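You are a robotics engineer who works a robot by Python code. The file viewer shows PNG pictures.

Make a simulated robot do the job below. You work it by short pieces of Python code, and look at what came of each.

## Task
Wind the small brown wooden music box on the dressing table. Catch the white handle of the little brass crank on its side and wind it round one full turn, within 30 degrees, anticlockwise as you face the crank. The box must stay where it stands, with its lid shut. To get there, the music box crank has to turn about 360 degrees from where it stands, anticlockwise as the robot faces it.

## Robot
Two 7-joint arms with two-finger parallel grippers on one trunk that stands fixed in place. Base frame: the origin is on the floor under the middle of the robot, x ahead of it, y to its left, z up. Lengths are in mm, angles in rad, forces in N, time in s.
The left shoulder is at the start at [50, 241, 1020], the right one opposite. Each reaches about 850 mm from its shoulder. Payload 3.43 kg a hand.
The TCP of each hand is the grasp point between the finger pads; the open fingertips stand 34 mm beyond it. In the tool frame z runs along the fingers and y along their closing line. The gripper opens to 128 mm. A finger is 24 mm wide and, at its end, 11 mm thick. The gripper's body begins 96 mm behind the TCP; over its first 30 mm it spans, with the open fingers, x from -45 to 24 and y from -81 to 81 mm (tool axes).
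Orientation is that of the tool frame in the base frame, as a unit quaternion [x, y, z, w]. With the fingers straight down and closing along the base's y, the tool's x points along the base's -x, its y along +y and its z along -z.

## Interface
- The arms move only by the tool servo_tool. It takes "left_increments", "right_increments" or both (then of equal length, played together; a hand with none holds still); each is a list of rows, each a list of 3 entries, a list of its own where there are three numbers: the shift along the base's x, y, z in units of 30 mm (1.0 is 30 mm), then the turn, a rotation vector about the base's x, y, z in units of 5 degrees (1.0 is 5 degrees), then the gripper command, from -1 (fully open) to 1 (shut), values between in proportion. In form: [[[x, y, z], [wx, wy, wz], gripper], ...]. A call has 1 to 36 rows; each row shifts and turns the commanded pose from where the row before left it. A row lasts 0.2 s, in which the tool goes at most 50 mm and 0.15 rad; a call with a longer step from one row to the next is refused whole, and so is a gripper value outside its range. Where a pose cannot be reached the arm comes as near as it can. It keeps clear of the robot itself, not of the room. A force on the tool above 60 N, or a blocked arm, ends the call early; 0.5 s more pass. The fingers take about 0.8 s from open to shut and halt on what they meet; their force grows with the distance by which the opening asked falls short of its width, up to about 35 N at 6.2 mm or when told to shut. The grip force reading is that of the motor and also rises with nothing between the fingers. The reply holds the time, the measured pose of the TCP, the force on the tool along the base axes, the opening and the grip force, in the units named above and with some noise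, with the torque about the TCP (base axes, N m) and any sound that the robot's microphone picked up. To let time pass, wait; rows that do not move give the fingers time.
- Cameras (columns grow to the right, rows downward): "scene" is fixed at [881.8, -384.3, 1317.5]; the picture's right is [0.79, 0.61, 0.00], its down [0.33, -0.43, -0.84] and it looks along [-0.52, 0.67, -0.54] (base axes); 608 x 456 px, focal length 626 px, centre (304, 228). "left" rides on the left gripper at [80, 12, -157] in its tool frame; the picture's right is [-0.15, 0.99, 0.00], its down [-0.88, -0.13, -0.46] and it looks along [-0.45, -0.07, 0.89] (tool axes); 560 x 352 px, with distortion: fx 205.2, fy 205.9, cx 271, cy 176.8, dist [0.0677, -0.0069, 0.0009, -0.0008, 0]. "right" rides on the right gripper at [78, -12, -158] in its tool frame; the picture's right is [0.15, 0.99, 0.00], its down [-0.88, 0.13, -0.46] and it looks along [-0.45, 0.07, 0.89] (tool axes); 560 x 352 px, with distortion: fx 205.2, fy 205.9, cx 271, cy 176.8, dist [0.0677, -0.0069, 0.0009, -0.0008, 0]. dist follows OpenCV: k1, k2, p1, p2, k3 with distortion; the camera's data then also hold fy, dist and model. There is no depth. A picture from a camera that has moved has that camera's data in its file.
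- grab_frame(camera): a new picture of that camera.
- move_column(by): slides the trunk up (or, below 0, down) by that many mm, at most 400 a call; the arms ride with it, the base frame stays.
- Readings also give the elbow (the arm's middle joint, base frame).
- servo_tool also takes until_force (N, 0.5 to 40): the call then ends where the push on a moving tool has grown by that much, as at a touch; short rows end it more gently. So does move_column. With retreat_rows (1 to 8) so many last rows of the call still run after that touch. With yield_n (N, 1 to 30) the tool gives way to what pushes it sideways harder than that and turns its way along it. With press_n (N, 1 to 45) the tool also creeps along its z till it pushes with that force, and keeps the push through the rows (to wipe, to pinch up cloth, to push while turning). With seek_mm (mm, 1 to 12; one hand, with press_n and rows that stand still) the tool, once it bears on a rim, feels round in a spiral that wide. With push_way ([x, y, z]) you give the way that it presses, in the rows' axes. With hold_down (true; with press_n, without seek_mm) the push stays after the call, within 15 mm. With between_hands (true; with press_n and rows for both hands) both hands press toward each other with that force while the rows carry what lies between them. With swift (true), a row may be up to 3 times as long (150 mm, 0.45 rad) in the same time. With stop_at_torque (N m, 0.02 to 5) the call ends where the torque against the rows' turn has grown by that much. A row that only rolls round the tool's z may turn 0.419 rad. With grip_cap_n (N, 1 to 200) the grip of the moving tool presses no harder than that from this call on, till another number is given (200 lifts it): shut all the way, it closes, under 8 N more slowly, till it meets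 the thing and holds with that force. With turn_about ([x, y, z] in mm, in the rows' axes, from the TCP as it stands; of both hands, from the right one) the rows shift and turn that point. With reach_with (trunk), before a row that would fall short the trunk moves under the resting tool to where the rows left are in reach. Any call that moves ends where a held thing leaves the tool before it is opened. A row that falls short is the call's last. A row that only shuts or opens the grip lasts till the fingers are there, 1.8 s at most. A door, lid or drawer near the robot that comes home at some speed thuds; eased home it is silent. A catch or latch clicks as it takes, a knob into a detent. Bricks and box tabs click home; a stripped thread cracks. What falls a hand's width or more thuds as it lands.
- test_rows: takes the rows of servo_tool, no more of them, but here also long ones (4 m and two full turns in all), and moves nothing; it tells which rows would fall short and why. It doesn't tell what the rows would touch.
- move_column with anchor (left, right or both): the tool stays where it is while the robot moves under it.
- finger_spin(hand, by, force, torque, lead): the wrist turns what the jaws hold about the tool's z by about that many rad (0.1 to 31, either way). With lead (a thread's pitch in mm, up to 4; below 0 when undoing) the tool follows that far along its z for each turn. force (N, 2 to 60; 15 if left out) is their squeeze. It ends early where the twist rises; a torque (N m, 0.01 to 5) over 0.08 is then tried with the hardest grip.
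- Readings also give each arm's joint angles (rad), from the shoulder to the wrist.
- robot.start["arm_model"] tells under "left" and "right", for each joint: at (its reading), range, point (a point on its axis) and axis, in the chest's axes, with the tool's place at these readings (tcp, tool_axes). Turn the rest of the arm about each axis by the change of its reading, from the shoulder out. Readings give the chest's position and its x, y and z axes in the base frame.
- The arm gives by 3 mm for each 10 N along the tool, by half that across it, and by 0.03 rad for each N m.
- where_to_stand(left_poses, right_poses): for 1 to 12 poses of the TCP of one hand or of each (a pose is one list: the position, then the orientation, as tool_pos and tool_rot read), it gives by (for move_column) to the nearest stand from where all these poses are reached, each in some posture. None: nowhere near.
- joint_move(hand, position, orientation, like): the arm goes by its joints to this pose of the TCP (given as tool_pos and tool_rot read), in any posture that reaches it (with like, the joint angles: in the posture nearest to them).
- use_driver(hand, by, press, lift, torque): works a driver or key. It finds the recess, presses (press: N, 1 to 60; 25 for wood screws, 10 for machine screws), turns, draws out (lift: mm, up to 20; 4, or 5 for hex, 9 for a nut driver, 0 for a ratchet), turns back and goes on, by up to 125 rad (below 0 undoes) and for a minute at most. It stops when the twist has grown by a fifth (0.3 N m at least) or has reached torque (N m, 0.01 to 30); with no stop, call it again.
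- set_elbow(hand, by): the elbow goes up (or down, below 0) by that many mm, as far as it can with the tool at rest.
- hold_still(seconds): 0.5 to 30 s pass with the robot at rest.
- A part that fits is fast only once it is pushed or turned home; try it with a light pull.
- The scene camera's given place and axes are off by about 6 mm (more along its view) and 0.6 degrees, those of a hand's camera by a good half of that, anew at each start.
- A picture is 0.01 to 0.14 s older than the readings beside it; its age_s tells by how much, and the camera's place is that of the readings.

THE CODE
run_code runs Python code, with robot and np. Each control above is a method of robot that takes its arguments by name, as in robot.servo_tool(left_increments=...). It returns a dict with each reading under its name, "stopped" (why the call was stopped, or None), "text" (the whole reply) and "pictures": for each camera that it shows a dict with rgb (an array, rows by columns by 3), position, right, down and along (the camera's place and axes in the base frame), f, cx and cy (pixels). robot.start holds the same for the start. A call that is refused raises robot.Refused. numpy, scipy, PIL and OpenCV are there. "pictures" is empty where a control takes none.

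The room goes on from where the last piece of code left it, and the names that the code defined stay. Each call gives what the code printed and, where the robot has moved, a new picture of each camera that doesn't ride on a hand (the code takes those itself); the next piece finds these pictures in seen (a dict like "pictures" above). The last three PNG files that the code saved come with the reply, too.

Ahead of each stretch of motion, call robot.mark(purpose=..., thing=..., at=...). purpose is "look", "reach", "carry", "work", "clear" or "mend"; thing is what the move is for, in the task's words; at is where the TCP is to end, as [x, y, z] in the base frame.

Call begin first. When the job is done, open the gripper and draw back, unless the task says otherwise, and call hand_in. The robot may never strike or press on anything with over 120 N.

Request:
begin()

```text
The code runs in /workdir/runs/start0.
clock: 0.0
left_tool_pos: [483.9, 373.7, 1024.8]
left_tool_rot: [-0.001, 1.0, 0.001, 0.0]
left_force: [0.1, 0.2, 0.5]
left_torque: [-0.01, -0.02, 0.01]
left_opening: 128.2
left_gripper_force: 0.0
left_joint angles: [2.121, 0.888, -1.639, 1.285, 1.813, -2.011, 0.438]
left_elbow: [233.0, 466.6, 1130.8]
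right_tool_pos: [482.7, -159.4, 1024.0]
right_tool_rot: [0.0, 1.0, 0.001, 0.0]
right_force: [0.1, -0.7, -0.4]
right_torque: [-0.04, -0.02, 0.01]
right_opening: 127.9
right_gripper_force: 0.1
right_joint angles: [1.943, 0.483, -1.356, 1.349, -1.309, 2.011, -2.182]
right_elbow: [315.1, -367.5, 1129.8]
trunk travel left (down, up): [-192.0, 209.0]
chest position: [0.3, -0.9, 1019.5]
chest axes: [[1.0, 0.0, 0.0], [0.0, 1.0, 0.0], [0.0, 0.0, 1.0]]
at 0 s; pictures: scene
```

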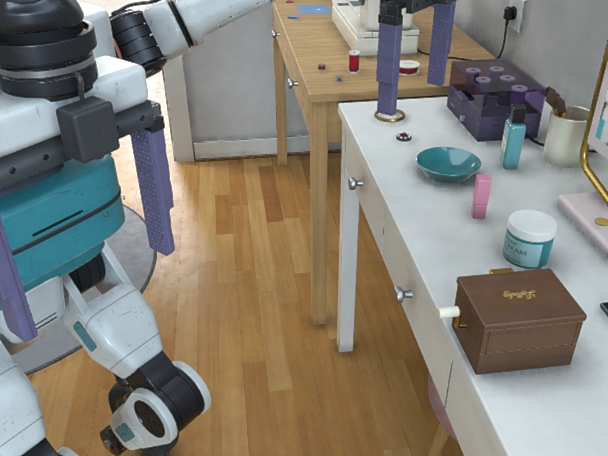

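```python
from PIL import Image
import cv2, json
print({k:v for k,v in robot.start.items() if k not in ('pictures','text')})
P={}
for c in ['scene','left','right']:
    r=robot.grab_frame(camera=c)
    p=r['pictures'][c]; P[c]=p
    print(c,{k:v for k,v in p.items() if k!='rgb'})
    im=Image.fromarray(p['rgb'])
    if c=='scene':
        im.crop((410,230,608,400)).resize((1188,1020),Image.BICUBIC).save('scene_crop.png')
    else:
        im.resize((1120,704),Image.BICUBIC).save(c+'.png')
```

```text
{'stopped': None, 'clock': 0.0, 'left_tool_pos': [483.9, 373.7, 1024.8], 'left_tool_rot': [-0.001, 1.0, 0.001, 0.0], 'left_force': [0.1, 0.2, 0.5], 'left_torque': [-0.01, -0.02, 0.01], 'left_opening': 128.2, 'left_gripper_force': 0.0, 'left_joint angles': [2.121, 0.888, -1.639, 1.285, 1.813, -2.011, 0.438], 'left_elbow': [233.0, 466.6, 1130.8], 'right_tool_pos': [482.7, -159.4, 1024.0], 'right_tool_rot': [0.0, 1.0, 0.001, 0.0], 'right_force': [0.1, -0.7, -0.4], 'right_torque': [-0.04, -0.02, 0.01], 'right_opening': 127.9, 'right_gripper_force': 0.1, 'right_joint angles': [1.943, 0.483, -1.356, 1.349, -1.309, 2.011, -2.182], 'right_elbow': [315.1, -367.5, 1129.8], 'trunk travel left (down, up)': [-192.0, 209.0], 'chest position': [0.3, -0.9, 1019.5], 'chest axes': [[1.0, 0.0, 0.0], [0.0, 1.0, 0.0], [0.0, 0.0, 1.0]], 'arm_model': {'left': {'at': [2.1204, 0.88907, -1.63921, 1.28386, 1.81427, -2.0101, 0.43878], 'range': [[-1.15192, 2.96706], [-0.40143, 2.56563], [-2.56563, 2.56563], [0.03491, 2.51327], [-2.86234, 2.86234], [-2.00713, 2.00713], [-3.00197, 3.00197]], 'point': [[50.0, 176.8, 0.0], [50.0, 241.2, 0.0], [100.0, 313.4, 30.6], [230.5, 469.3, 109.0], [315.6, 450.9, 154.2], [482.9, 372.8, 240.9], [482.8, 372.7, 185.9]], 'axis': [[0.0, -1.0, 0.0], [-0.5223, 0.0, 0.8527],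 [-0.5374, -0.7764, -0.3292], [0.4758, 0.0431, -0.8785], [-0.8199, 0.3832, -0.4253], [-0.4236, -0.9059, 0.0004], [0.0001, 0.0004, 1.0]], 'slides': [False, False, False, False, False, False, False], 'tcp': [482.8, 372.7, 4.9], 'tool_axes': [[-1.0, -0.0013, 0.0001], [-0.0013, 1.0, -0.0004], [-0.0001, -0.0004, -1.0]]}, 'right': {'at': [1.9429, 0.48415, -1.35647, 1.34949, -1.309, 2.00992, -2.18096], 'range': [[-1.15192, 2.96706], [-0.40143, 2.56563], [-2.56563, 2.56563], [0.03491, 2.51327], [-2.86234, 2.86234], [-2.00713, 2.00713], [-3.00197, 3.00197]], 'point': [[50.0, -176.7, 0.0], [50.0, -241.1, 0.0], [126.7, -284.4, 29.9], [312.5, -368.2, 107.0], [376.9, -309.8, 152.5], [482.8, -158.6, 239.3], [482.8, -158.6, 184.3]], 'axis': [[0.0, -1.0, 0.0], [0.3635, 0.0, -0.9316], [0.8245, -0.4655, 0.3217], [-0.4475, -0.1883, 0.8743], [0.5189, 0.7415, 0.4253], [-0.8193, 0.5733, 0.0001], [0.0, 0.0002, -1.0]], 'slides': [False, False, False, False, False, False, False], 'tcp': [482.8, -158.5, 3.3], 'tool_axes': [[-1.0, 0.0004, 0.0], [0.0004, 1.0, 0.0002], [0.0, 0.0002, -1.0]]}}}
scene {'position': array([ 881.8, -384.3, 1317.5]), 'right': array([0.7909, 0.6119, 0.    ]), 'down': array([ 0.3304, -0.427 , -0.8417]), 'along': array([-0.515 ,  0.6657, -0.5399]), 'f': 626.4, 'cx': 304.0, 'cy': 228.0, 'age_s': 0.016}
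left {'position': array([ 402.9,  382.6, 1182.5]), 'right': array([0.1443, 0.9895, 0.    ]), 'down': array([ 0.8801, -0.1284,  0.4572]), 'along': array([ 0.4524, -0.066 , -0.8893]), 'f': 205.2, 'cx': 271.0, 'cy': 176.8, 'fy': 205.9, 'dist': array([ 0.0677, -0.0069,  0.0009, -0.0008,  0.    ]), 'model': 'radial', 'age_s': 0.018}
right {'position': array([ 406.4, -169.7, 1182.5]), 'right': array([-1.467e-01,  9.892e-01,  3.000e-04]), 'down': array([0.8804, 0.1304, 0.456 ]), 'along': array([ 0.4511,  0.0672, -0.8899]), 'f': 205.2, 'cx': 271.0, 'cy': 176.8, 'fy': 205.9, 'dist': array([ 0.0677, -0.0069,  0.0009, -0.0008,  0.    ]), 'model': 'radial', 'age_s': 0.022}
at 0 s; pictures: scene_crop.png, left.png, right.png
```

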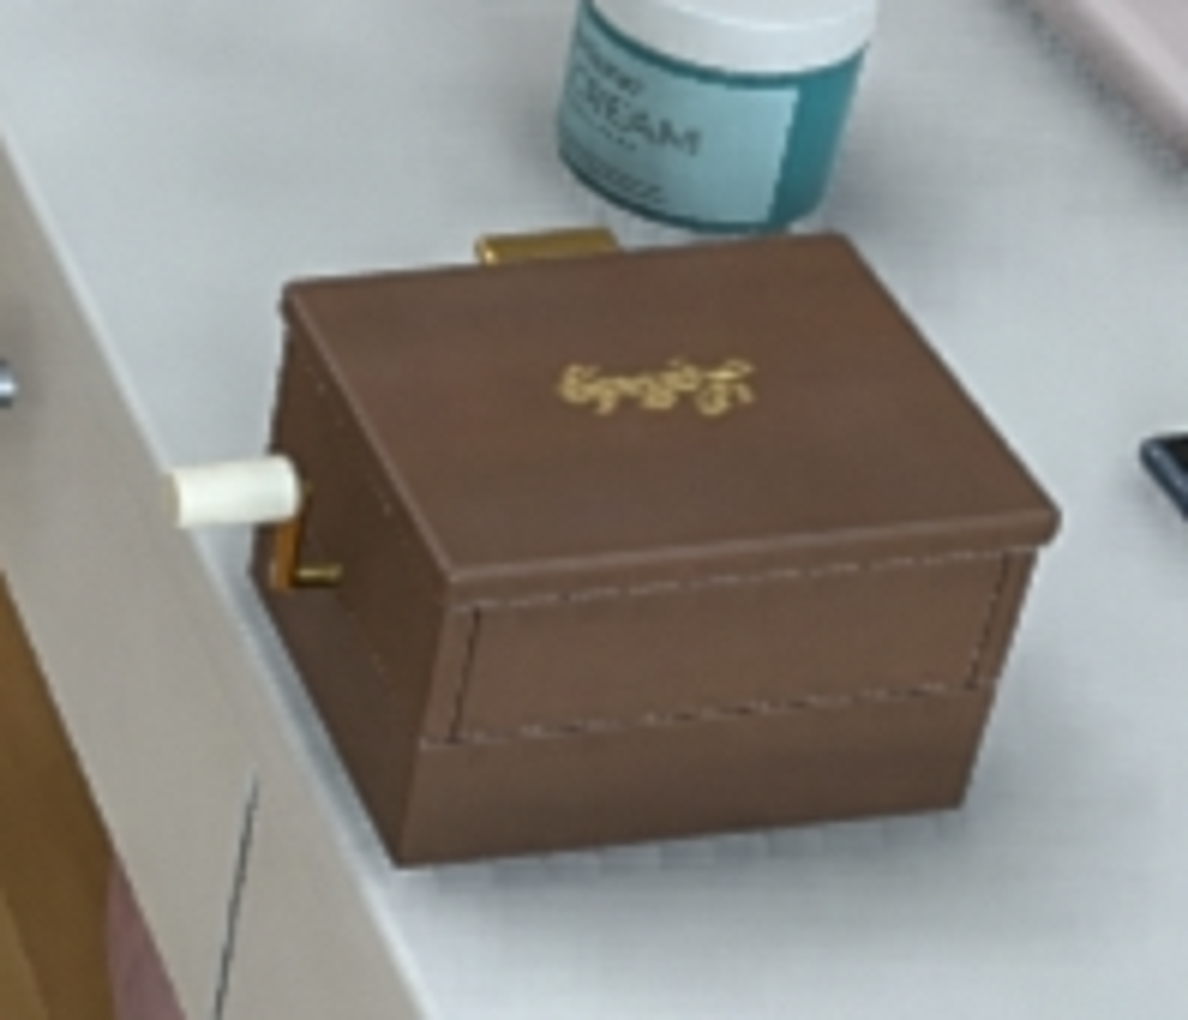

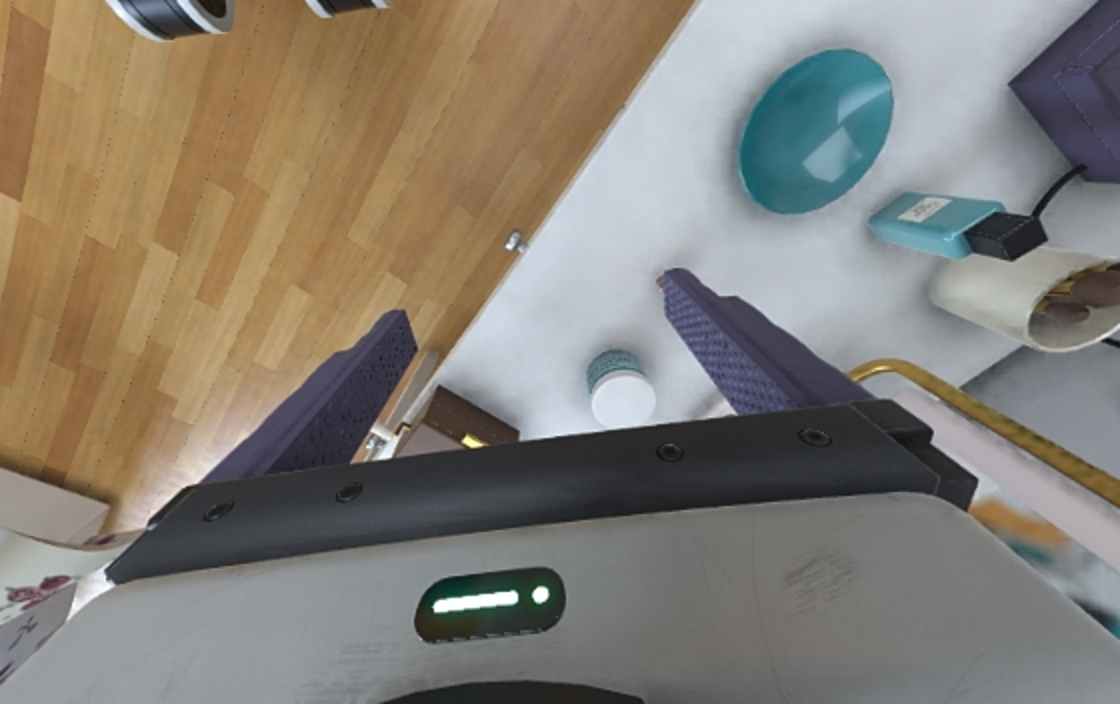

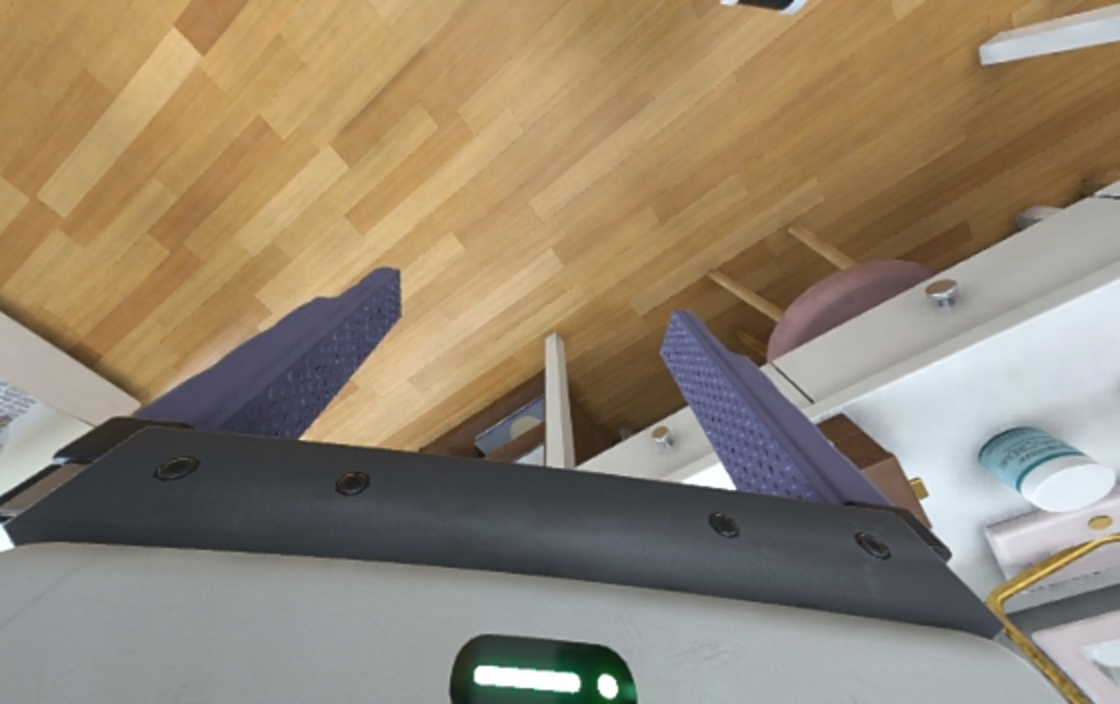

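```python
from scipy.spatial.transform import Rotation as Rot
from scipy.optimize import least_squares
np.set_printoptions(precision=3,suppress=True,linewidth=160)
def K(p): return np.array([[p['f'],0,p['cx']],[0,p.get('fy',p['f']),p['cy']],[0,0,1.]])
def ray(p,uv):
    d=p.get('dist',np.zeros(5))
    x=cv2.undistortPoints(np.array([[uv]],float),K(p),np.array(d,float))[0,0]
    v=x[0]*p['right']+x[1]*p['down']+p['along']
    return np.array(p['position'],float),v/np.linalg.norm(v)
def proj(p,X):
    X=np.atleast_2d(X)-p['position']
    C=np.stack([X@p['right'],X@p['down'],X@p['along']],1)
    d=p.get('dist',np.zeros(5))
    return cv2.projectPoints(C,np.zeros(3),np.zeros(3),K(p),np.array(d,float))[0][:,0]
def tri(obs):
    A=np.zeros((3,3));b=np.zeros(3)
    for p,uv in obs:
        o,v=ray(p,uv);M=np.eye(3)-np.outer(v,v);A+=M;b+=M@o
    X=np.linalg.solve(A,b)
    return X,[proj(p,X)[0]-uv for p,uv in obs]
def onz(p,uv,z):
    o,v=ray(p,uv);return o+v*(z-o[2])/v[2]
def avg(c,n=8):
    L=[robot.grab_frame(camera=c)['pictures'][c] for i in range(n)]
    p=dict(L[-1]);p['rgb']=np.mean([l['rgb'] for l in L],0).round().astype(np.uint8)
    for k in ['position','right','down','along']: p[k]=np.mean([l[k] for l in L],0)
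    return p
def crop(p,box,s,name,gam=1):
    a=(255*(p['rgb']/255.)**gam).astype(np.uint8)
    Image.fromarray(a).crop(box).resize(((box[2]-box[0])*s,(box[3]-box[1])*s),Image.BICUBIC).save(name)
S,L,R=[avg(c) for c in ['scene','left','right']]
print(tri([(S,(452,325.8)),(L,(219.5,192.5)),(R,(420.5,206.5))]))
print(tri([(S,(399,294)),(L,(255.5,120.5)),(R,(470.5,144.5))]))
print(tri([(S,(532,223)),(L,(311.5,201)),(R,(535.5,243.5))]))
crop(S,(425,285,485,345),16,'s.png',0.8)
crop(L,(170,170,280,240),10,'l.png',0.8)
crop(R,(385,185,485,275),10,'r.png',0.8)
```

```text
(array([646.7  , 227.578, 761.715]), [array([-5.501, -0.374]), array([2.219, 1.914]), array([-0.965,  0.206])])
(array([507.421, 335.609, 678.816]), [array([-6.039, -0.405]), array([2.492, 1.411]), array([-1.379,  1.751])])
(array([662.92 , 436.93 , 822.549]), [array([-5.33 ,  0.685]), array([2.808, 3.095]), array([-2.488, -0.535])])
at 0 s; pictures: s.png, l.png, r.png
```

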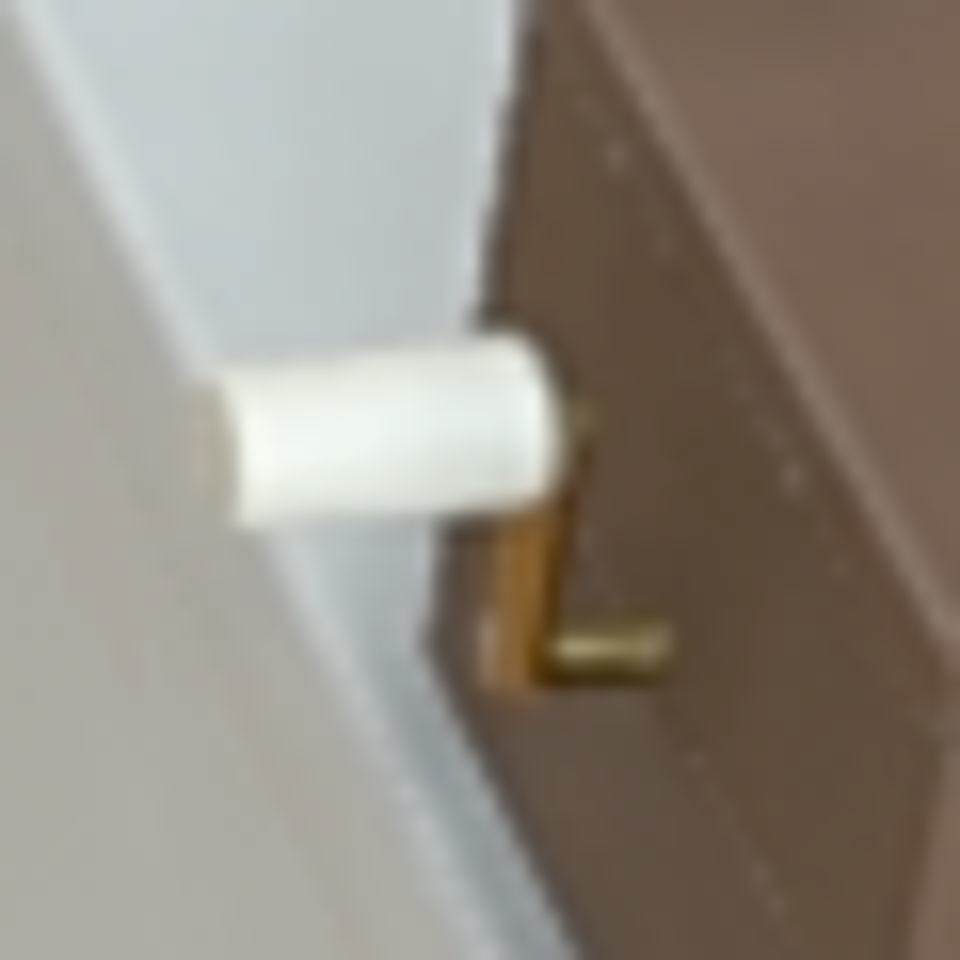

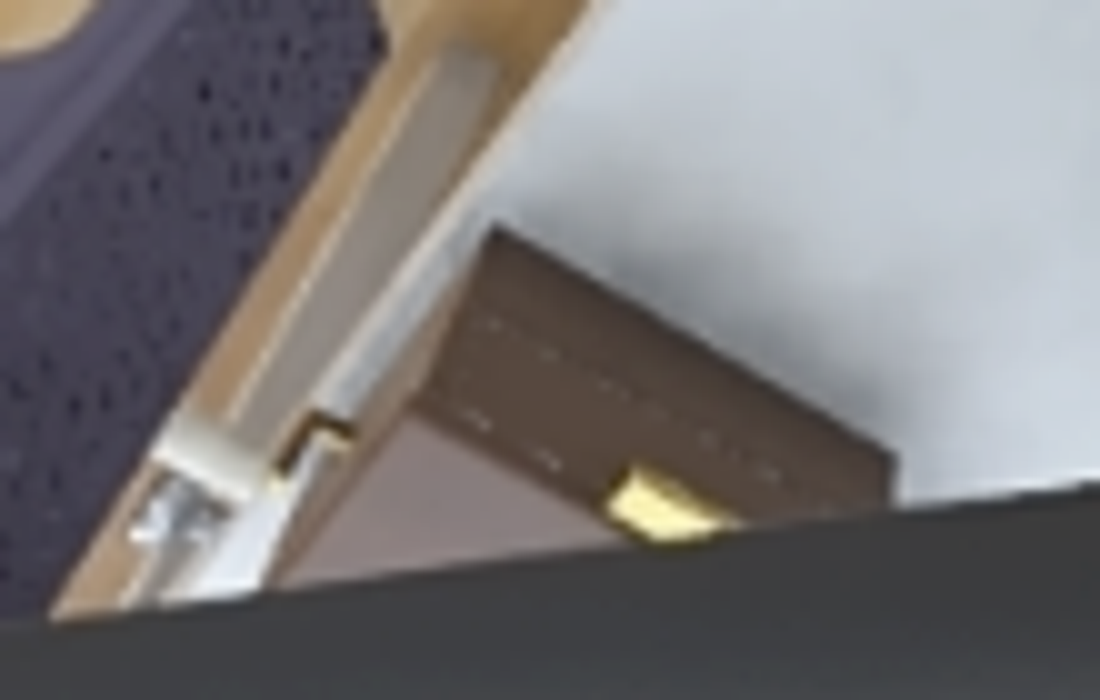

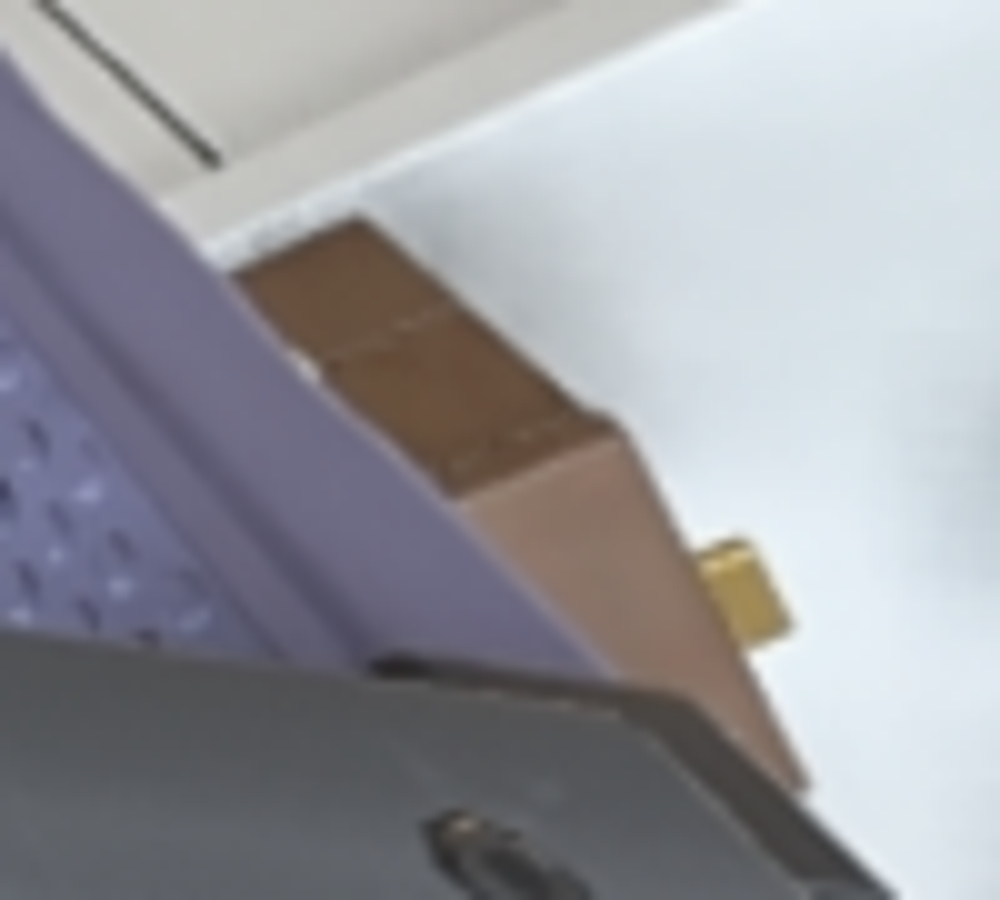

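```python
def sc(x,y): return (410+x/6,230+y/6)
def s2(x,y): return (425+x/16,285+y/16)
def l2(x,y): return (170+x/10,170+y/10)
def r2(x,y): return (385+x/10,185+y/10)
names=['x','y','z','yaw','W','D','H','ov','hz','sl','r','phi','h0','h1','cy']
x0=np.array([675,185,760,0.55,100,130,85,2,50,12,30,0,15,40,0.])
def model(q):
    x,y,z,yaw,W,D,H,ov,hz,sl,r,phi,h0,h1,cy=q
    a=np.array([np.cos(yaw),np.sin(yaw),0]);l=np.array([-np.sin(yaw),np.cos(yaw),0]);u=np.array([0,0,1.])
    O=np.array([x,y,z])
    f=lambda A,B,C:O+A*a+B*l+C*u
    hl,hu=cy+r*np.sin(phi),hz+r*np.cos(phi)
    return dict(bFL=f(0,W/2,0),bFR=f(0,-W/2,0),bBR=f(D,-W/2,0),bBL=f(D,W/2,0),
      tFL=f(-ov,W/2+ov,H),tFR=f(-ov,-W/2-ov,H),tBR=f(D+ov,-W/2-ov,H),tBL=f(D+ov,W/2+ov,H),
      root=f(0,cy,hz),hub=f(-sl,cy,hz),hin=f(-h0,hl,hu),hout=f(-h1,hl,hu),armtop=f(-sl,hl,hu))
obs=[('S','bFL',s2(422,645)),('S','bFR',sc(397,868)),('S','bBR',sc(962,806)),('S','tFL',sc(285,283)),('S','tFR',sc(449,575)),('S','tBR',sc(1062,507)),('S','tBL',sc(845,230)),
('S','root',s2(665,648)),('S','hub',s2(520,657)),('S','hin',s2(528,418)),('S','hout',s2(216,452)),
('L','bFL',l2(495,222)),('L','bBL',l2(897,457)),('L','tFL',l2(408,410)),('L','root',l2(355,440)),('L','hub',l2(312,419)),('L','hin',l2(255,483)),('L','hout',l2(172,432)),
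('R','bFL',r2(358,213)),('R','tFL',r2(622,432)),('R','tBL',r2(810,790))]
free=[[('S',(399,294)),('L',(255.5,120.5)),('R',(470.5,144.5))],[('S',(532,223)),('L',(311.5,201)),('R',(535.5,243.5))]]
cams=dict(S=S,L=L,R=R); mount=dict(S=0,L=1,R=2)
def corr(p,c):
    B=np.stack([p['right'],p['down'],p['along']],1)
    q=dict(p);q['position']=p['position']+B@c[:3]
    B2=B@Rot.from_rotvec(c[3:]).as_matrix()
    q['right'],q['down'],q['along']=B2.T
    return q
sig=np.array([[4,4,7,.007,.007,.007],[2.2,2.2,4,.004,.004,.004],[2.2,2.2,4,.004,.004,.004]])
def res(v):
    M=model(v[:15]);C=v[15:33].reshape(3,6);F=v[33:].reshape(-1,3)
    cc={k:corr(cams[k],C[mount[k]]) for k in cams}
    out=[(proj(cc[c],M[n])[0]-uv)/0.5 for c,n,uv in obs]
    for X,o in zip(F,free):
        out+=[(proj(cc[c],X)[0]-uv)/1. for c,uv in o]
    out.append((C/sig).ravel()); out.append([v[14]/3])
    return np.concatenate(out)
v0=np.r_[x0,np.zeros(18),507,335,678,662,436,822]
sol=least_squares(res,v0,x_scale='jac')
sd=np.sqrt(np.diag(np.linalg.inv(sol.jac.T@sol.jac)))
for n,a,b in zip(names,sol.x,sd): print(n,round(a,3),round(b,3))
print(sol.x[15:33].reshape(3,6),sol.cost);print(sol.fun)
M=model(sol.x[:15]);print(M)
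```

```text
x 674.292 2.614
y 192.469 2.308
z 761.302 3.778
yaw 0.793 0.005
W 88.523 0.956
D 119.454 1.009
H 78.503 0.804
ov 1.225 0.325
hz 38.643 0.882
sl 11.864 0.65
r 24.736 0.838
phi -0.031 0.033
h0 15.081 0.664
h1 38.18 0.694
cy 0.252 0.731
[[-2.45   0.379  4.942  0.    -0.008  0.009]
 [ 0.808  1.458 -3.644 -0.001  0.002 -0.   ]
 [-0.488 -0.742  3.523  0.001 -0.002 -0.002]] 11.818231087181145
[ 0.187  0.091 -0.686 -0.178  0.516 -0.305 -0.117 -0.286 -0.342 -0.636  0.108  1.273 -0.757  0.169  0.796 -0.422  0.133  0.351 -0.654  0.28   0.883 -0.283
 -0.337 -0.198  0.603 -0.13  -0.575  0.95   0.738  0.263  0.032 -0.433  1.433 -0.232 -1.674 -0.068 -0.422 -0.377 -0.091  0.287  0.406 -0.215 -0.642  0.185
  0.429 -0.18   0.068  0.918  0.224 -0.303 -0.102  0.302 -0.075 -0.648 -0.612  0.095  0.706  0.023 -1.2    1.287  0.367  0.663 -0.911 -0.364  0.446 -0.114
 -0.222 -0.337  0.881  0.251 -0.581 -0.454  0.084]
{'bFL': array([642.765, 223.535, 761.302]), 'bFR': array([705.82 , 161.403, 761.302]), 'bBR': array([789.662, 246.491, 761.302]), 'bBL': array([726.606, 308.623, 761.302]), 'tFL': array([641.033, 223.522, 839.805]), 'tFR': array([705.833, 159.671, 839.805]), 'tBR': array([791.394, 246.504, 839.805]), 'tBL': array([726.593, 310.355, 839.805]), 'root': array([674.113, 192.646, 799.946]), 'hub': array([665.786, 184.195, 799.946]), 'hin': array([664.083, 181.357, 824.67 ]), 'hout': array([647.87 , 164.903, 824.67 ]), 'armtop': array([666.341, 183.649, 824.67 ])}
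at 0 s; pictures: none, as the robot has not moved
```

```python
yaw=sol.x[3]
def axes(yaw): return np.array([np.cos(yaw),np.sin(yaw),0]),np.array([-np.sin(yaw),np.cos(yaw),0]),np.array([0,0,1.])
a,l,u=axes(yaw)
cc={k:corr(cams[k],sol.x[15:33].reshape(3,6)[mount[k]]) for k in cams}
O=sol.x[:3]
for c,uv in [('S',sc(0,135)),('S',sc(425,1015)),('S',sc(240,640)),('R',r2(200,255)),('R',r2(735,2)),('L',l2(600,10)),('L',l2(400,300))]:
    X=onz(cc[c],uv,O[2]);print('edge',c,(X-O)@a,(X-O)@l)
def toolR(yaw,pitch):
    a,l,u=axes(yaw);z=np.cos(pitch)*a-np.sin(pitch)*u
    return Rot.from_matrix(np.stack([np.cross(l,z),l,z],1))
def grip(mm): return float(1-2*mm/128)
def rows_to(p0,R0,p1,R1,g0,g1,n):
    t=np.linspace(0,1,n+1);s=t*t*(3-2*t);ds=np.diff(s)
    w=(R1*R0.inv()).as_rotvec()
    return [[list((np.array(p1)-p0)*d/30),list(np.degrees(w)*d/5),float(g0+(g1-g0)*si)] for d,si in zip(ds,s[1:])]
st=robot.grab_frame(camera='right');print(st.keys())
p0=np.array(robot.start['right_tool_pos']);R0=Rot.from_quat(robot.start['right_tool_rot'])
for pd in [15,20,25,30]:
    R1=toolR(yaw,np.radians(pd));z=R1.as_matrix()[:,2]
    tip=M['root']+25*u-22*a-2*u
    tcp=tip-34*z
    pre=tcp-45*a
    rows=rows_to(p0,R0,pre,R1,-1,grip(45),16)+[[list(45*a/30),[0,0,0],grip(45)]]
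    th=np.linspace(0,2*np.pi,13);pts=25*(np.outer(np.sin(th),l)+np.outer(np.cos(th),u))
    rows+=[[list(d/30),[0,0,0],1] for d in np.diff(pts,axis=0)]
    print(pd,pre,tcp,robot.test_rows(right_increments=rows)['text'])
```

```text
edge S -8.17793135007144 214.13685306134195
edge S -8.035991675515353 -81.6633551020362
edge S -8.906425667717464 23.65963087152432
edge R -8.2482307674622 11.045968636011958
edge R -8.808456509590242 127.68836434581105
edge L -8.653974961777898 107.64602777435819
edge L -6.960521699815804 11.184299305756369
dict_keys(['stopped', 'text', 'taken', 'pictures'])
15 [604.038 121.528 831.745] [635.622 153.582 831.745] every row is in reach
20 [604.664 122.163 834.574] [636.248 154.217 834.574] every row is in reach
25 [605.46  122.972 837.315] [637.044 155.026 837.315] every row is in reach
30 [606.421 123.947 839.946] [638.006 156.001 839.946] every row is in reach
at 0 s; pictures: scene
```

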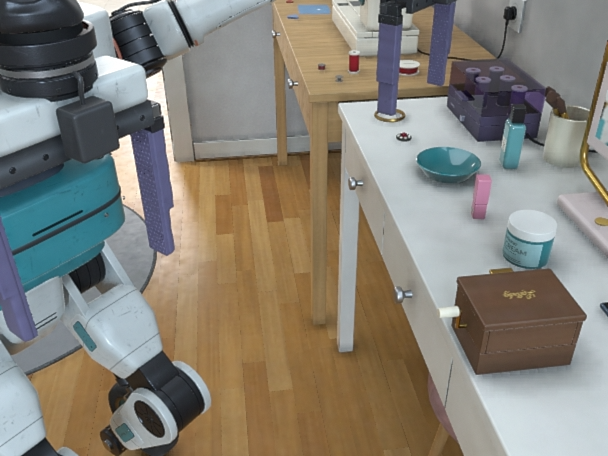

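```python
pitch=np.radians(20);R1=toolR(yaw,pitch);z=R1.as_matrix()[:,2]
tcp=M['root']+25*u-22*a-1*u-34*z;pre=tcp-42*a
robot.mark(purpose='reach',thing='white handle of the music box crank',at=list(tcp))
r=robot.servo_tool(right_increments=rows_to(p0,R0,pre,R1,-1,grip(40),16))
print(pre,R1.as_quat());print(r['text'])
last=r;r_pre=r
R2=avg('right');S2=avg('scene');L2=avg('left')
crop(R2,(0,0,560,352),2,'r.png');crop(S2,(350,250,550,400),5,'s.png')
print({k:proj(R2,X)[0] for k,X in M.items()})
```

```text
[606.769 124.3   835.574] [-0.316  0.756  0.221  0.529]
clock: 3.7
left_tool_pos: [484.0, 373.7, 1024.8]
left_tool_rot: [-0.001, 1.0, 0.001, 0.0]
left_force: [-0.4, 0.7, -1.0]
left_torque: [0.01, 0.03, 0.0]
left_opening: 128.2
left_gripper_force: 0.1
left_joint angles: [2.121, 0.888, -1.639, 1.283, 1.813, -2.011, 0.438]
left_elbow: [233.0, 466.6, 1130.8]
right_tool_pos: [607.6, 125.0, 834.3]
right_tool_rot: [-0.315, 0.756, 0.222, 0.53]
right_force: [-0.8, -0.6, -0.5]
right_torque: [0.02, 0.0, 0.02]
right_opening: 40.8
right_gripper_force: 0.1
right_joint angles: [1.316, 0.293, -1.573, 1.548, -2.819, 0.531, -2.032]
right_elbow: [342.4, -310.7, 946.5]
right joints allow a turn about the tool's z of: [3.316, -1.047]
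trunk travel left (down, up): [-192.0, 209.0]
chest position: [0.3, -1.1, 1019.2]
chest axes: [[1.0, 0.0, -0.0001], [0.0, 1.0, 0.0001], [0.0001, -0.0001, 1.0]]
{'bFL': array([307.158, 112.901]), 'bFR': array([237.56 , 102.082]), 'bBR': array([244.868, 117.206]), 'bBL': array([292.629, 124.406]), 'tFL': array([298.714, 174.034]), 'tFR': array([229.679, 164.879]), 'tBR': array([239.35, 160.13]), 'tBL': array([286.972, 166.55 ]), 'root': array([268.888, 138.823]), 'hub': array([269.275, 138.319]), 'hin': array([266.06 , 158.379]), 'hout': array([266.607, 159.242]), 'armtop': array([265.992, 158.271])}
at 4 s; pictures: scene, r.png, s.png
```

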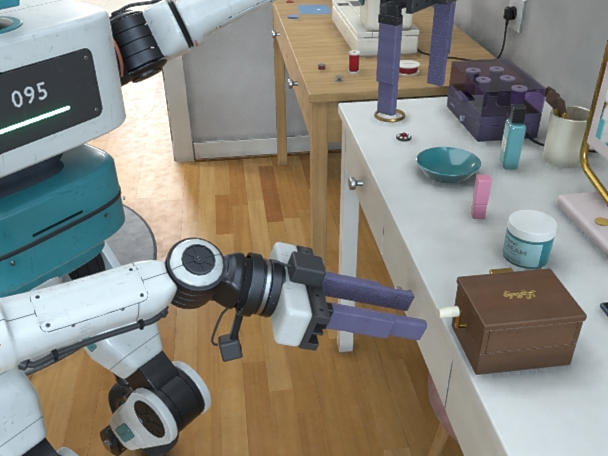

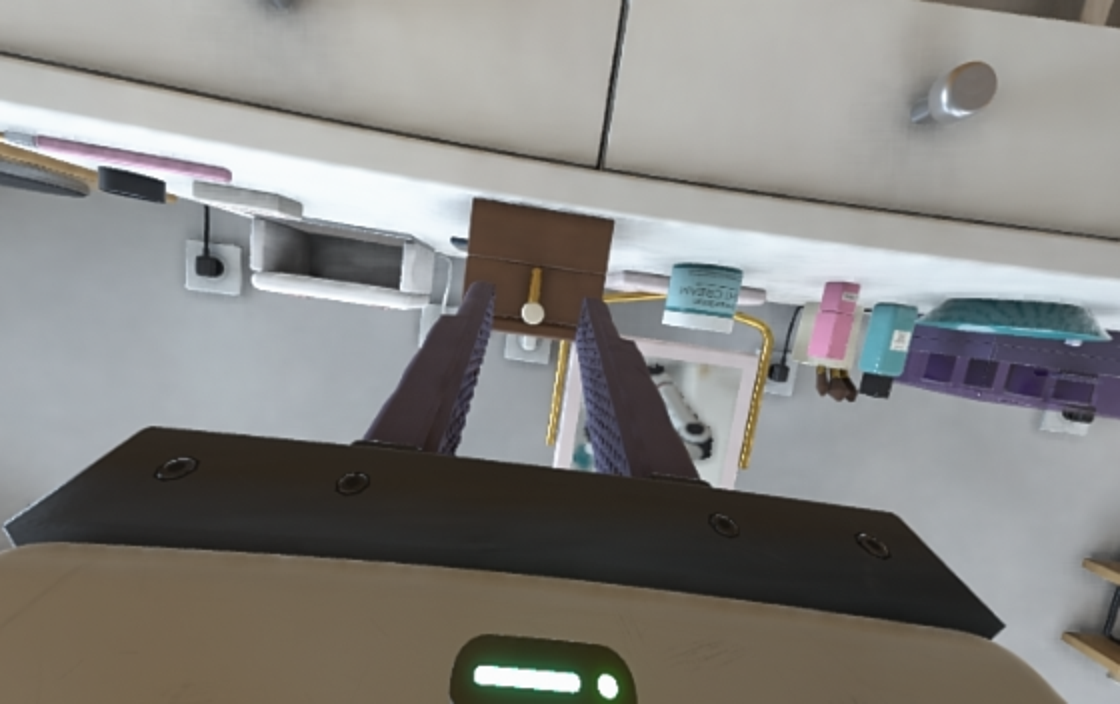

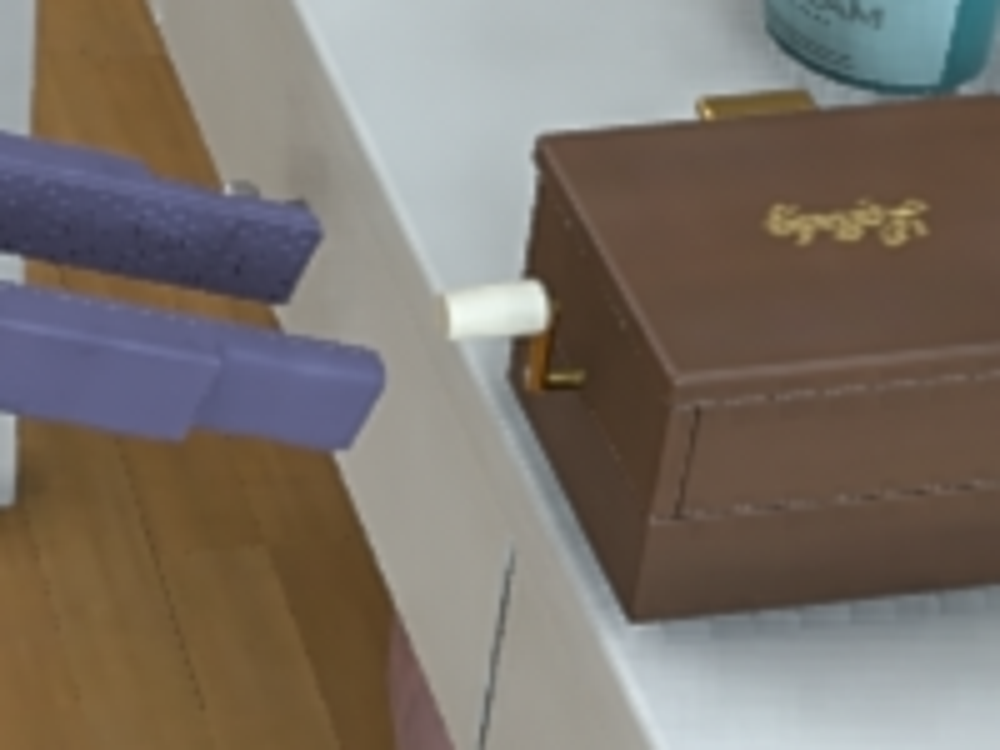

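```python
crop(R2,(222,90,322,180),11,'r.png',0.65)
crop(S2,(385,275,445,350),14,'s.png',0.8)
crop(L2,(120,130,280,240),7,'l.png',0.8)
pp=np.array(last['right_tool_pos']);RR=Rot.from_quat(last['right_tool_rot'])
for sy in (1,-1):
  for sx in (1,-1):
    for yy in (20.4,31.4):
      X=pp+RR.apply([12*sx,yy*sy,34]);print(sx,sy*yy,(proj(R2,X)[0]-[222,90])*11,(proj(cc['S'],X)[0]-[385,275])*14)
print({k:v for k,v in R2.items() if k!='rgb'})
```

```text
1 20.4 [753.684 660.801] [346.214 524.865]
1 31.4 [874.59  677.772] [312.605 444.401]
-1 20.4 [704.964 901.227] [459.257 315.021]
-1 31.4 [819.719 916.61 ] [423.793 235.879]
1 -20.4 [297.648 595.769] [478.219 840.899]
1 -31.4 [171.928 577.56 ] [515.932 931.19 ]
-1 -20.4 [272.313 843.097] [598.671 626.14 ]
-1 -31.4 [153.153 827.05 ] [638.537 715.106]
{'position': array([491.6,  -5.2, 815.1]), 'right': array([-0.74 ,  0.659, -0.136]), 'down': array([-0.183, -0.003,  0.983]), 'along': array([0.647, 0.752, 0.122]), 'f': 205.2, 'cx': 271.0, 'cy': 176.8, 'fy': 205.9, 'dist': array([ 0.068, -0.007,  0.001, -0.001,  0.   ]), 'model': 'radial', 'age_s': 0.044}
at 4 s; pictures: r.png, s.png, l.png
```

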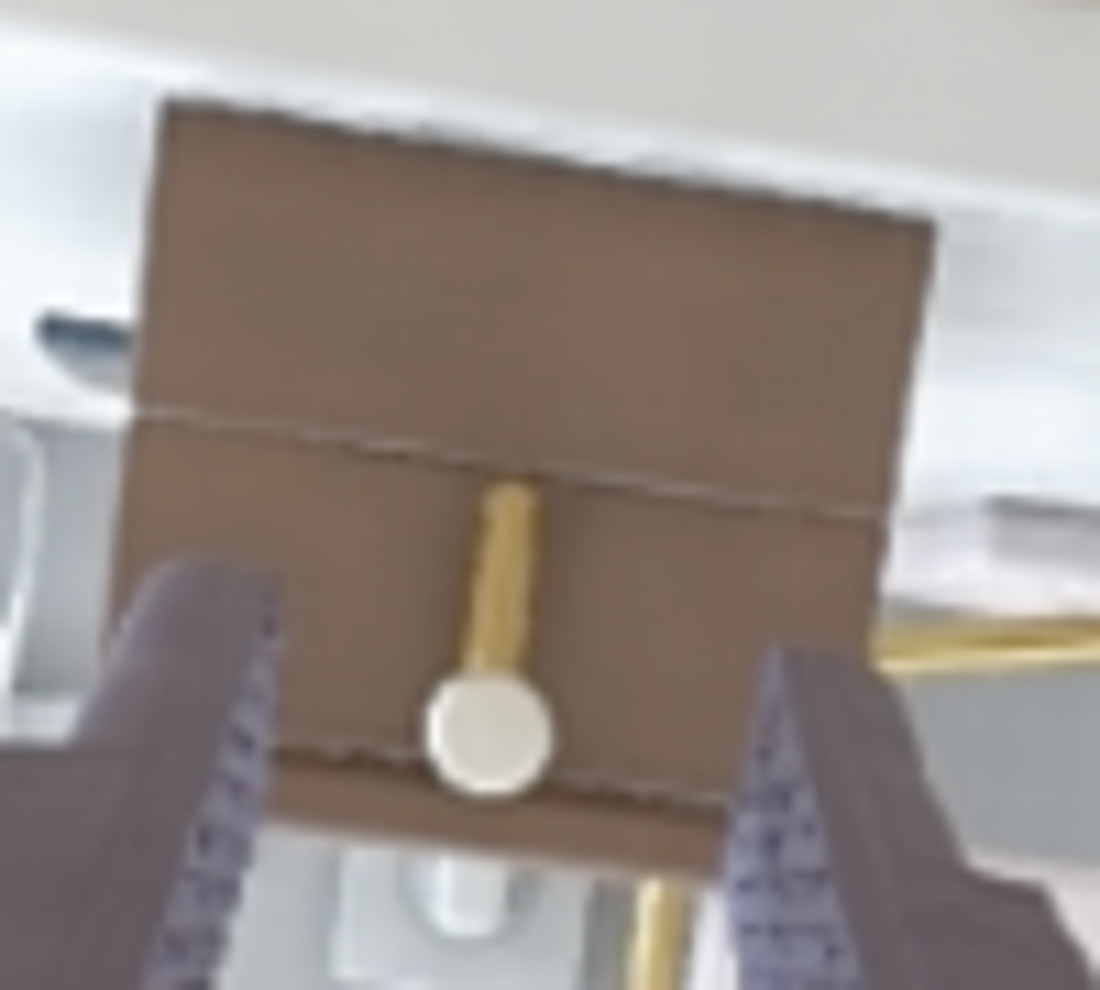

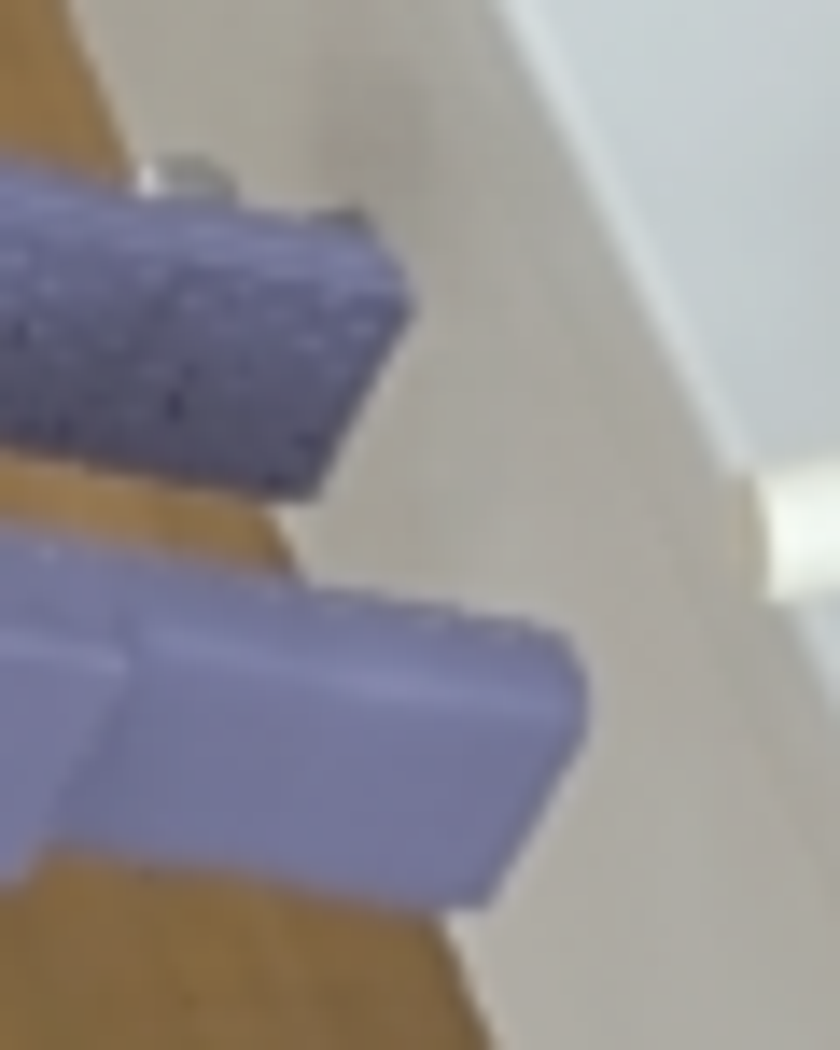

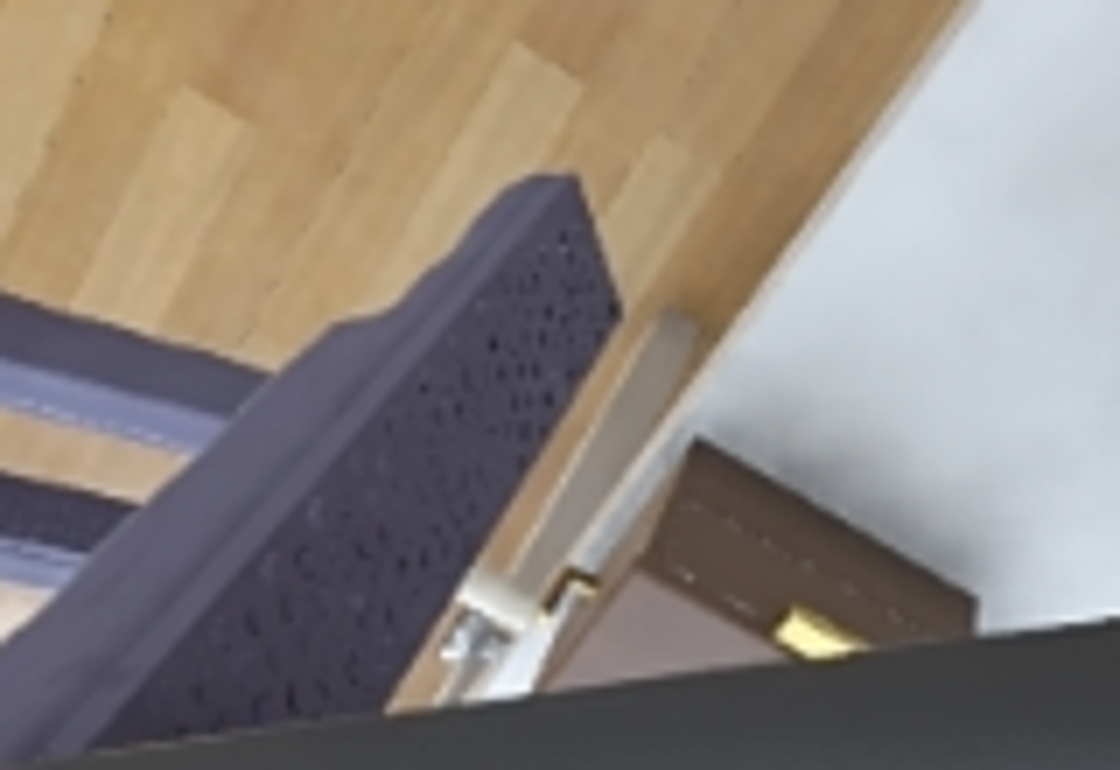

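```python
def r3(x,y): return (222+x/11,90+y/11)
def s3(x,y): return (385+x/14,275+y/14)
cams['R2']=R2;mount['R2']=2
obs2=obs+[('R2','bFR',r3(162,98)),('R2','bFL',r3(937,222)),('R2','hout',r3(489,734)),('R2','hub',r3(511,503))]
fobs=[('R2',(1,1,0),r3(770,645)),('R2',(1,-1,0),r3(281,572)),('S',(1,1,0),s3(315,500)),('S',(-1,1,0),s3(415,303)),('S',(1,-1,1),s3(488,914)),('S',(-1,-1,1),s3(595,705)),('S',(-1,-1,0),s3(565,630))]
def res2(v):
    M=model(v[:15]);C=v[15:33].reshape(3,6);F=v[33:39].reshape(-1,3);fx,fy,fz,ft=v[39:43]
    cc={k:corr(cams[k],C[mount[k]]) for k in cams}
    out=[(proj(cc[c],M[n])[0]-uv)/0.5 for c,n,uv in obs2]
    for X,o in zip(F,free): out+=[(proj(cc[c],X)[0]-uv)/1. for c,uv in o]
    for c,(sx,sy,o),uv in fobs: out.append((proj(cc[c],pp+RR.apply([sx*fx,sy*(fy+o*ft),fz]))[0]-uv)/0.6)
    out.append((C/sig).ravel()); out.append([v[14]/2,(fx-12)/1,(fy-20.4)/1.5,(fz-34)/.7,(ft-11)/1.5])
    return np.concatenate(out)
sol2=least_squares(res2,np.r_[sol.x,12,20.4,34,11],x_scale='jac')
sd=np.sqrt(np.diag(np.linalg.inv(sol2.jac.T@sol2.jac)))
for n,aa,b in zip(names,sol2.x,sd): print(n,round(aa,3),round(b,3))
print(sol2.x[15:33].reshape(3,6),sol2.x[39:],sol2.cost);print(sol2.fun)
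M=model(sol2.x[:15]);print(M)
Cc=sol2.x[15:33].reshape(3,6)
a,l,u=axes(sol2.x[3]);B=np.stack([a,l,u])
print('tip rel root',B@(pp+RR.apply([0,0,34])-M['root']),'hout',B@(M['hout']-M['root']))
```

```text
x 676.999 0.657
y 193.831 0.799
z 760.402 0.72
yaw 0.792 0.005
W 88.634 0.754
D 119.703 0.839
H 78.642 0.655
ov 1.233 0.31
hz 38.765 0.57
sl 11.906 0.635
r 24.621 0.579
phi -0.013 0.023
h0 15.051 0.63
h1 38.209 0.651
cy 0.101 0.497
[[-0.915  0.667  3.929 -0.    -0.007  0.009]
 [ 1.918  2.392 -2.521 -0.003  0.004 -0.001]
 [ 0.287  1.404  5.511  0.    -0.002 -0.002]] [11.433 21.301 33.939 10.053] 14.814871883308149
[ 0.112  0.057 -0.722 -0.206  0.451 -0.355 -0.124 -0.287 -0.29  -0.596  0.153  1.297 -0.744  0.164  0.879 -0.328  0.184  0.45  -0.742  0.062  0.79  -0.498
 -0.363 -0.176  0.547 -0.08  -0.489  1.084  0.626  0.408 -0.101 -0.298  1.64  -0.391 -1.487 -0.242 -0.438 -0.517 -0.041  0.22   0.319 -0.135 -0.027  0.094
  0.041 -0.123 -0.499 -0.179  0.333  0.042 -0.691  0.205  0.474 -0.095  0.09   0.89   0.15  -0.276 -0.024  0.38  -0.089 -0.631  0.162  0.09   0.14   0.392
 -0.274  0.308  0.562 -0.001 -0.5   -0.011  0.594  0.39  -0.133 -0.346 -0.229  0.167  0.561 -0.06  -0.985  1.333  0.872  1.087 -0.63  -0.733  0.884 -0.176
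  0.131  0.638  1.378  0.112 -0.542 -0.554  0.051 -0.567  0.601 -0.087 -0.631]
{'bFL': array([645.458, 224.963, 760.402]), 'bFR': array([708.54 , 162.7  , 760.402]), 'bBR': array([792.628, 247.893, 760.402]), 'bBL': array([729.546, 310.157, 760.402]), 'tFL': array([643.715, 224.952, 839.044]), 'tFR': array([708.551, 160.957, 839.044]), 'tBR': array([794.371, 247.905, 839.044]), 'tBL': array([729.535, 311.9  , 839.044]), 'root': array([676.927, 193.902, 799.167]), 'hub': array([668.563, 185.429, 799.167]), 'hin': array([666.575, 182.972, 823.786]), 'hout': array([650.307, 166.49 , 823.786]), 'armtop': array([668.785, 185.21 , 823.786])}
tip rel root [-65.768   0.923  23.565] hout [-38.209  -0.311  24.619]
at 4 s; pictures: none, as the robot has not moved
```

```python
tipgoal=M['root']-22.0*a-0.3*l+22.3*u
goal=tipgoal-RR.apply([0,0,34])
robot.mark(purpose='reach',thing='white handle of the music box crank',at=list(goal))
rows=rows_to(pp,RR,goal,RR,grip(40),grip(26),6)+[[[0,0,0],[0,0,0],1]]
r=robot.servo_tool(right_increments=rows,grip_cap_n=6)
last=r;r_grip=r
def show(r): print('\n'.join(x for x in r['text'].split('\n') if not x.startswith(('left','chest','trunk'))))
print(goal);show(r)
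R3=avg('right');S3=avg('scene');L3=avg('left')
crop(R3,(212,80,332,190),9,'r.png',0.65);crop(S3,(400,250,600,390),6,'s.png',0.8);crop(L3,(170,170,280,240),10,'l.png',0.8)
def boxshift(A,Bp):
    ga,gb=[cv2.cvtColor(x['rgb'],cv2.COLOR_RGB2GRAY) for x in (A,Bp)]
    pts=np.float32([sc(397,866),sc(962,806),sc(287,285),sc(1058,512),sc(845,232),sc(655,385)]).reshape(-1,1,2)
    q,s_,e=cv2.calcOpticalFlowPyrLK(ga,gb,pts,None,winSize=(13,13),maxLevel=1)
    return (q-pts)[:,0].T
print(boxshift(S,S3))
```

```text
[639.216 155.29  833.035]
clock: 6.8
right_tool_pos: [638.3, 156.3, 833.0]
right_tool_rot: [-0.315, 0.756, 0.223, 0.529]
right_force: [0.4, -0.5, -0.4]
right_torque: [0.01, -0.01, -0.01]
right_opening: 10.9
right_gripper_force: 12.8
right_joint angles: [1.354, 0.161, -1.602, 1.33, -2.745, 0.445, -2.066]
right_elbow: [351.6, -271.6, 955.2]
right joints allow a turn about the tool's z of: [2.967, -1.222]
[[-0.112 -0.006 -0.022 -0.001 -0.021 -0.009]
 [ 0.216  0.     0.014 -0.     0.003 -0.001]]
at 7 s; pictures: scene, r.png, s.png, l.png
```

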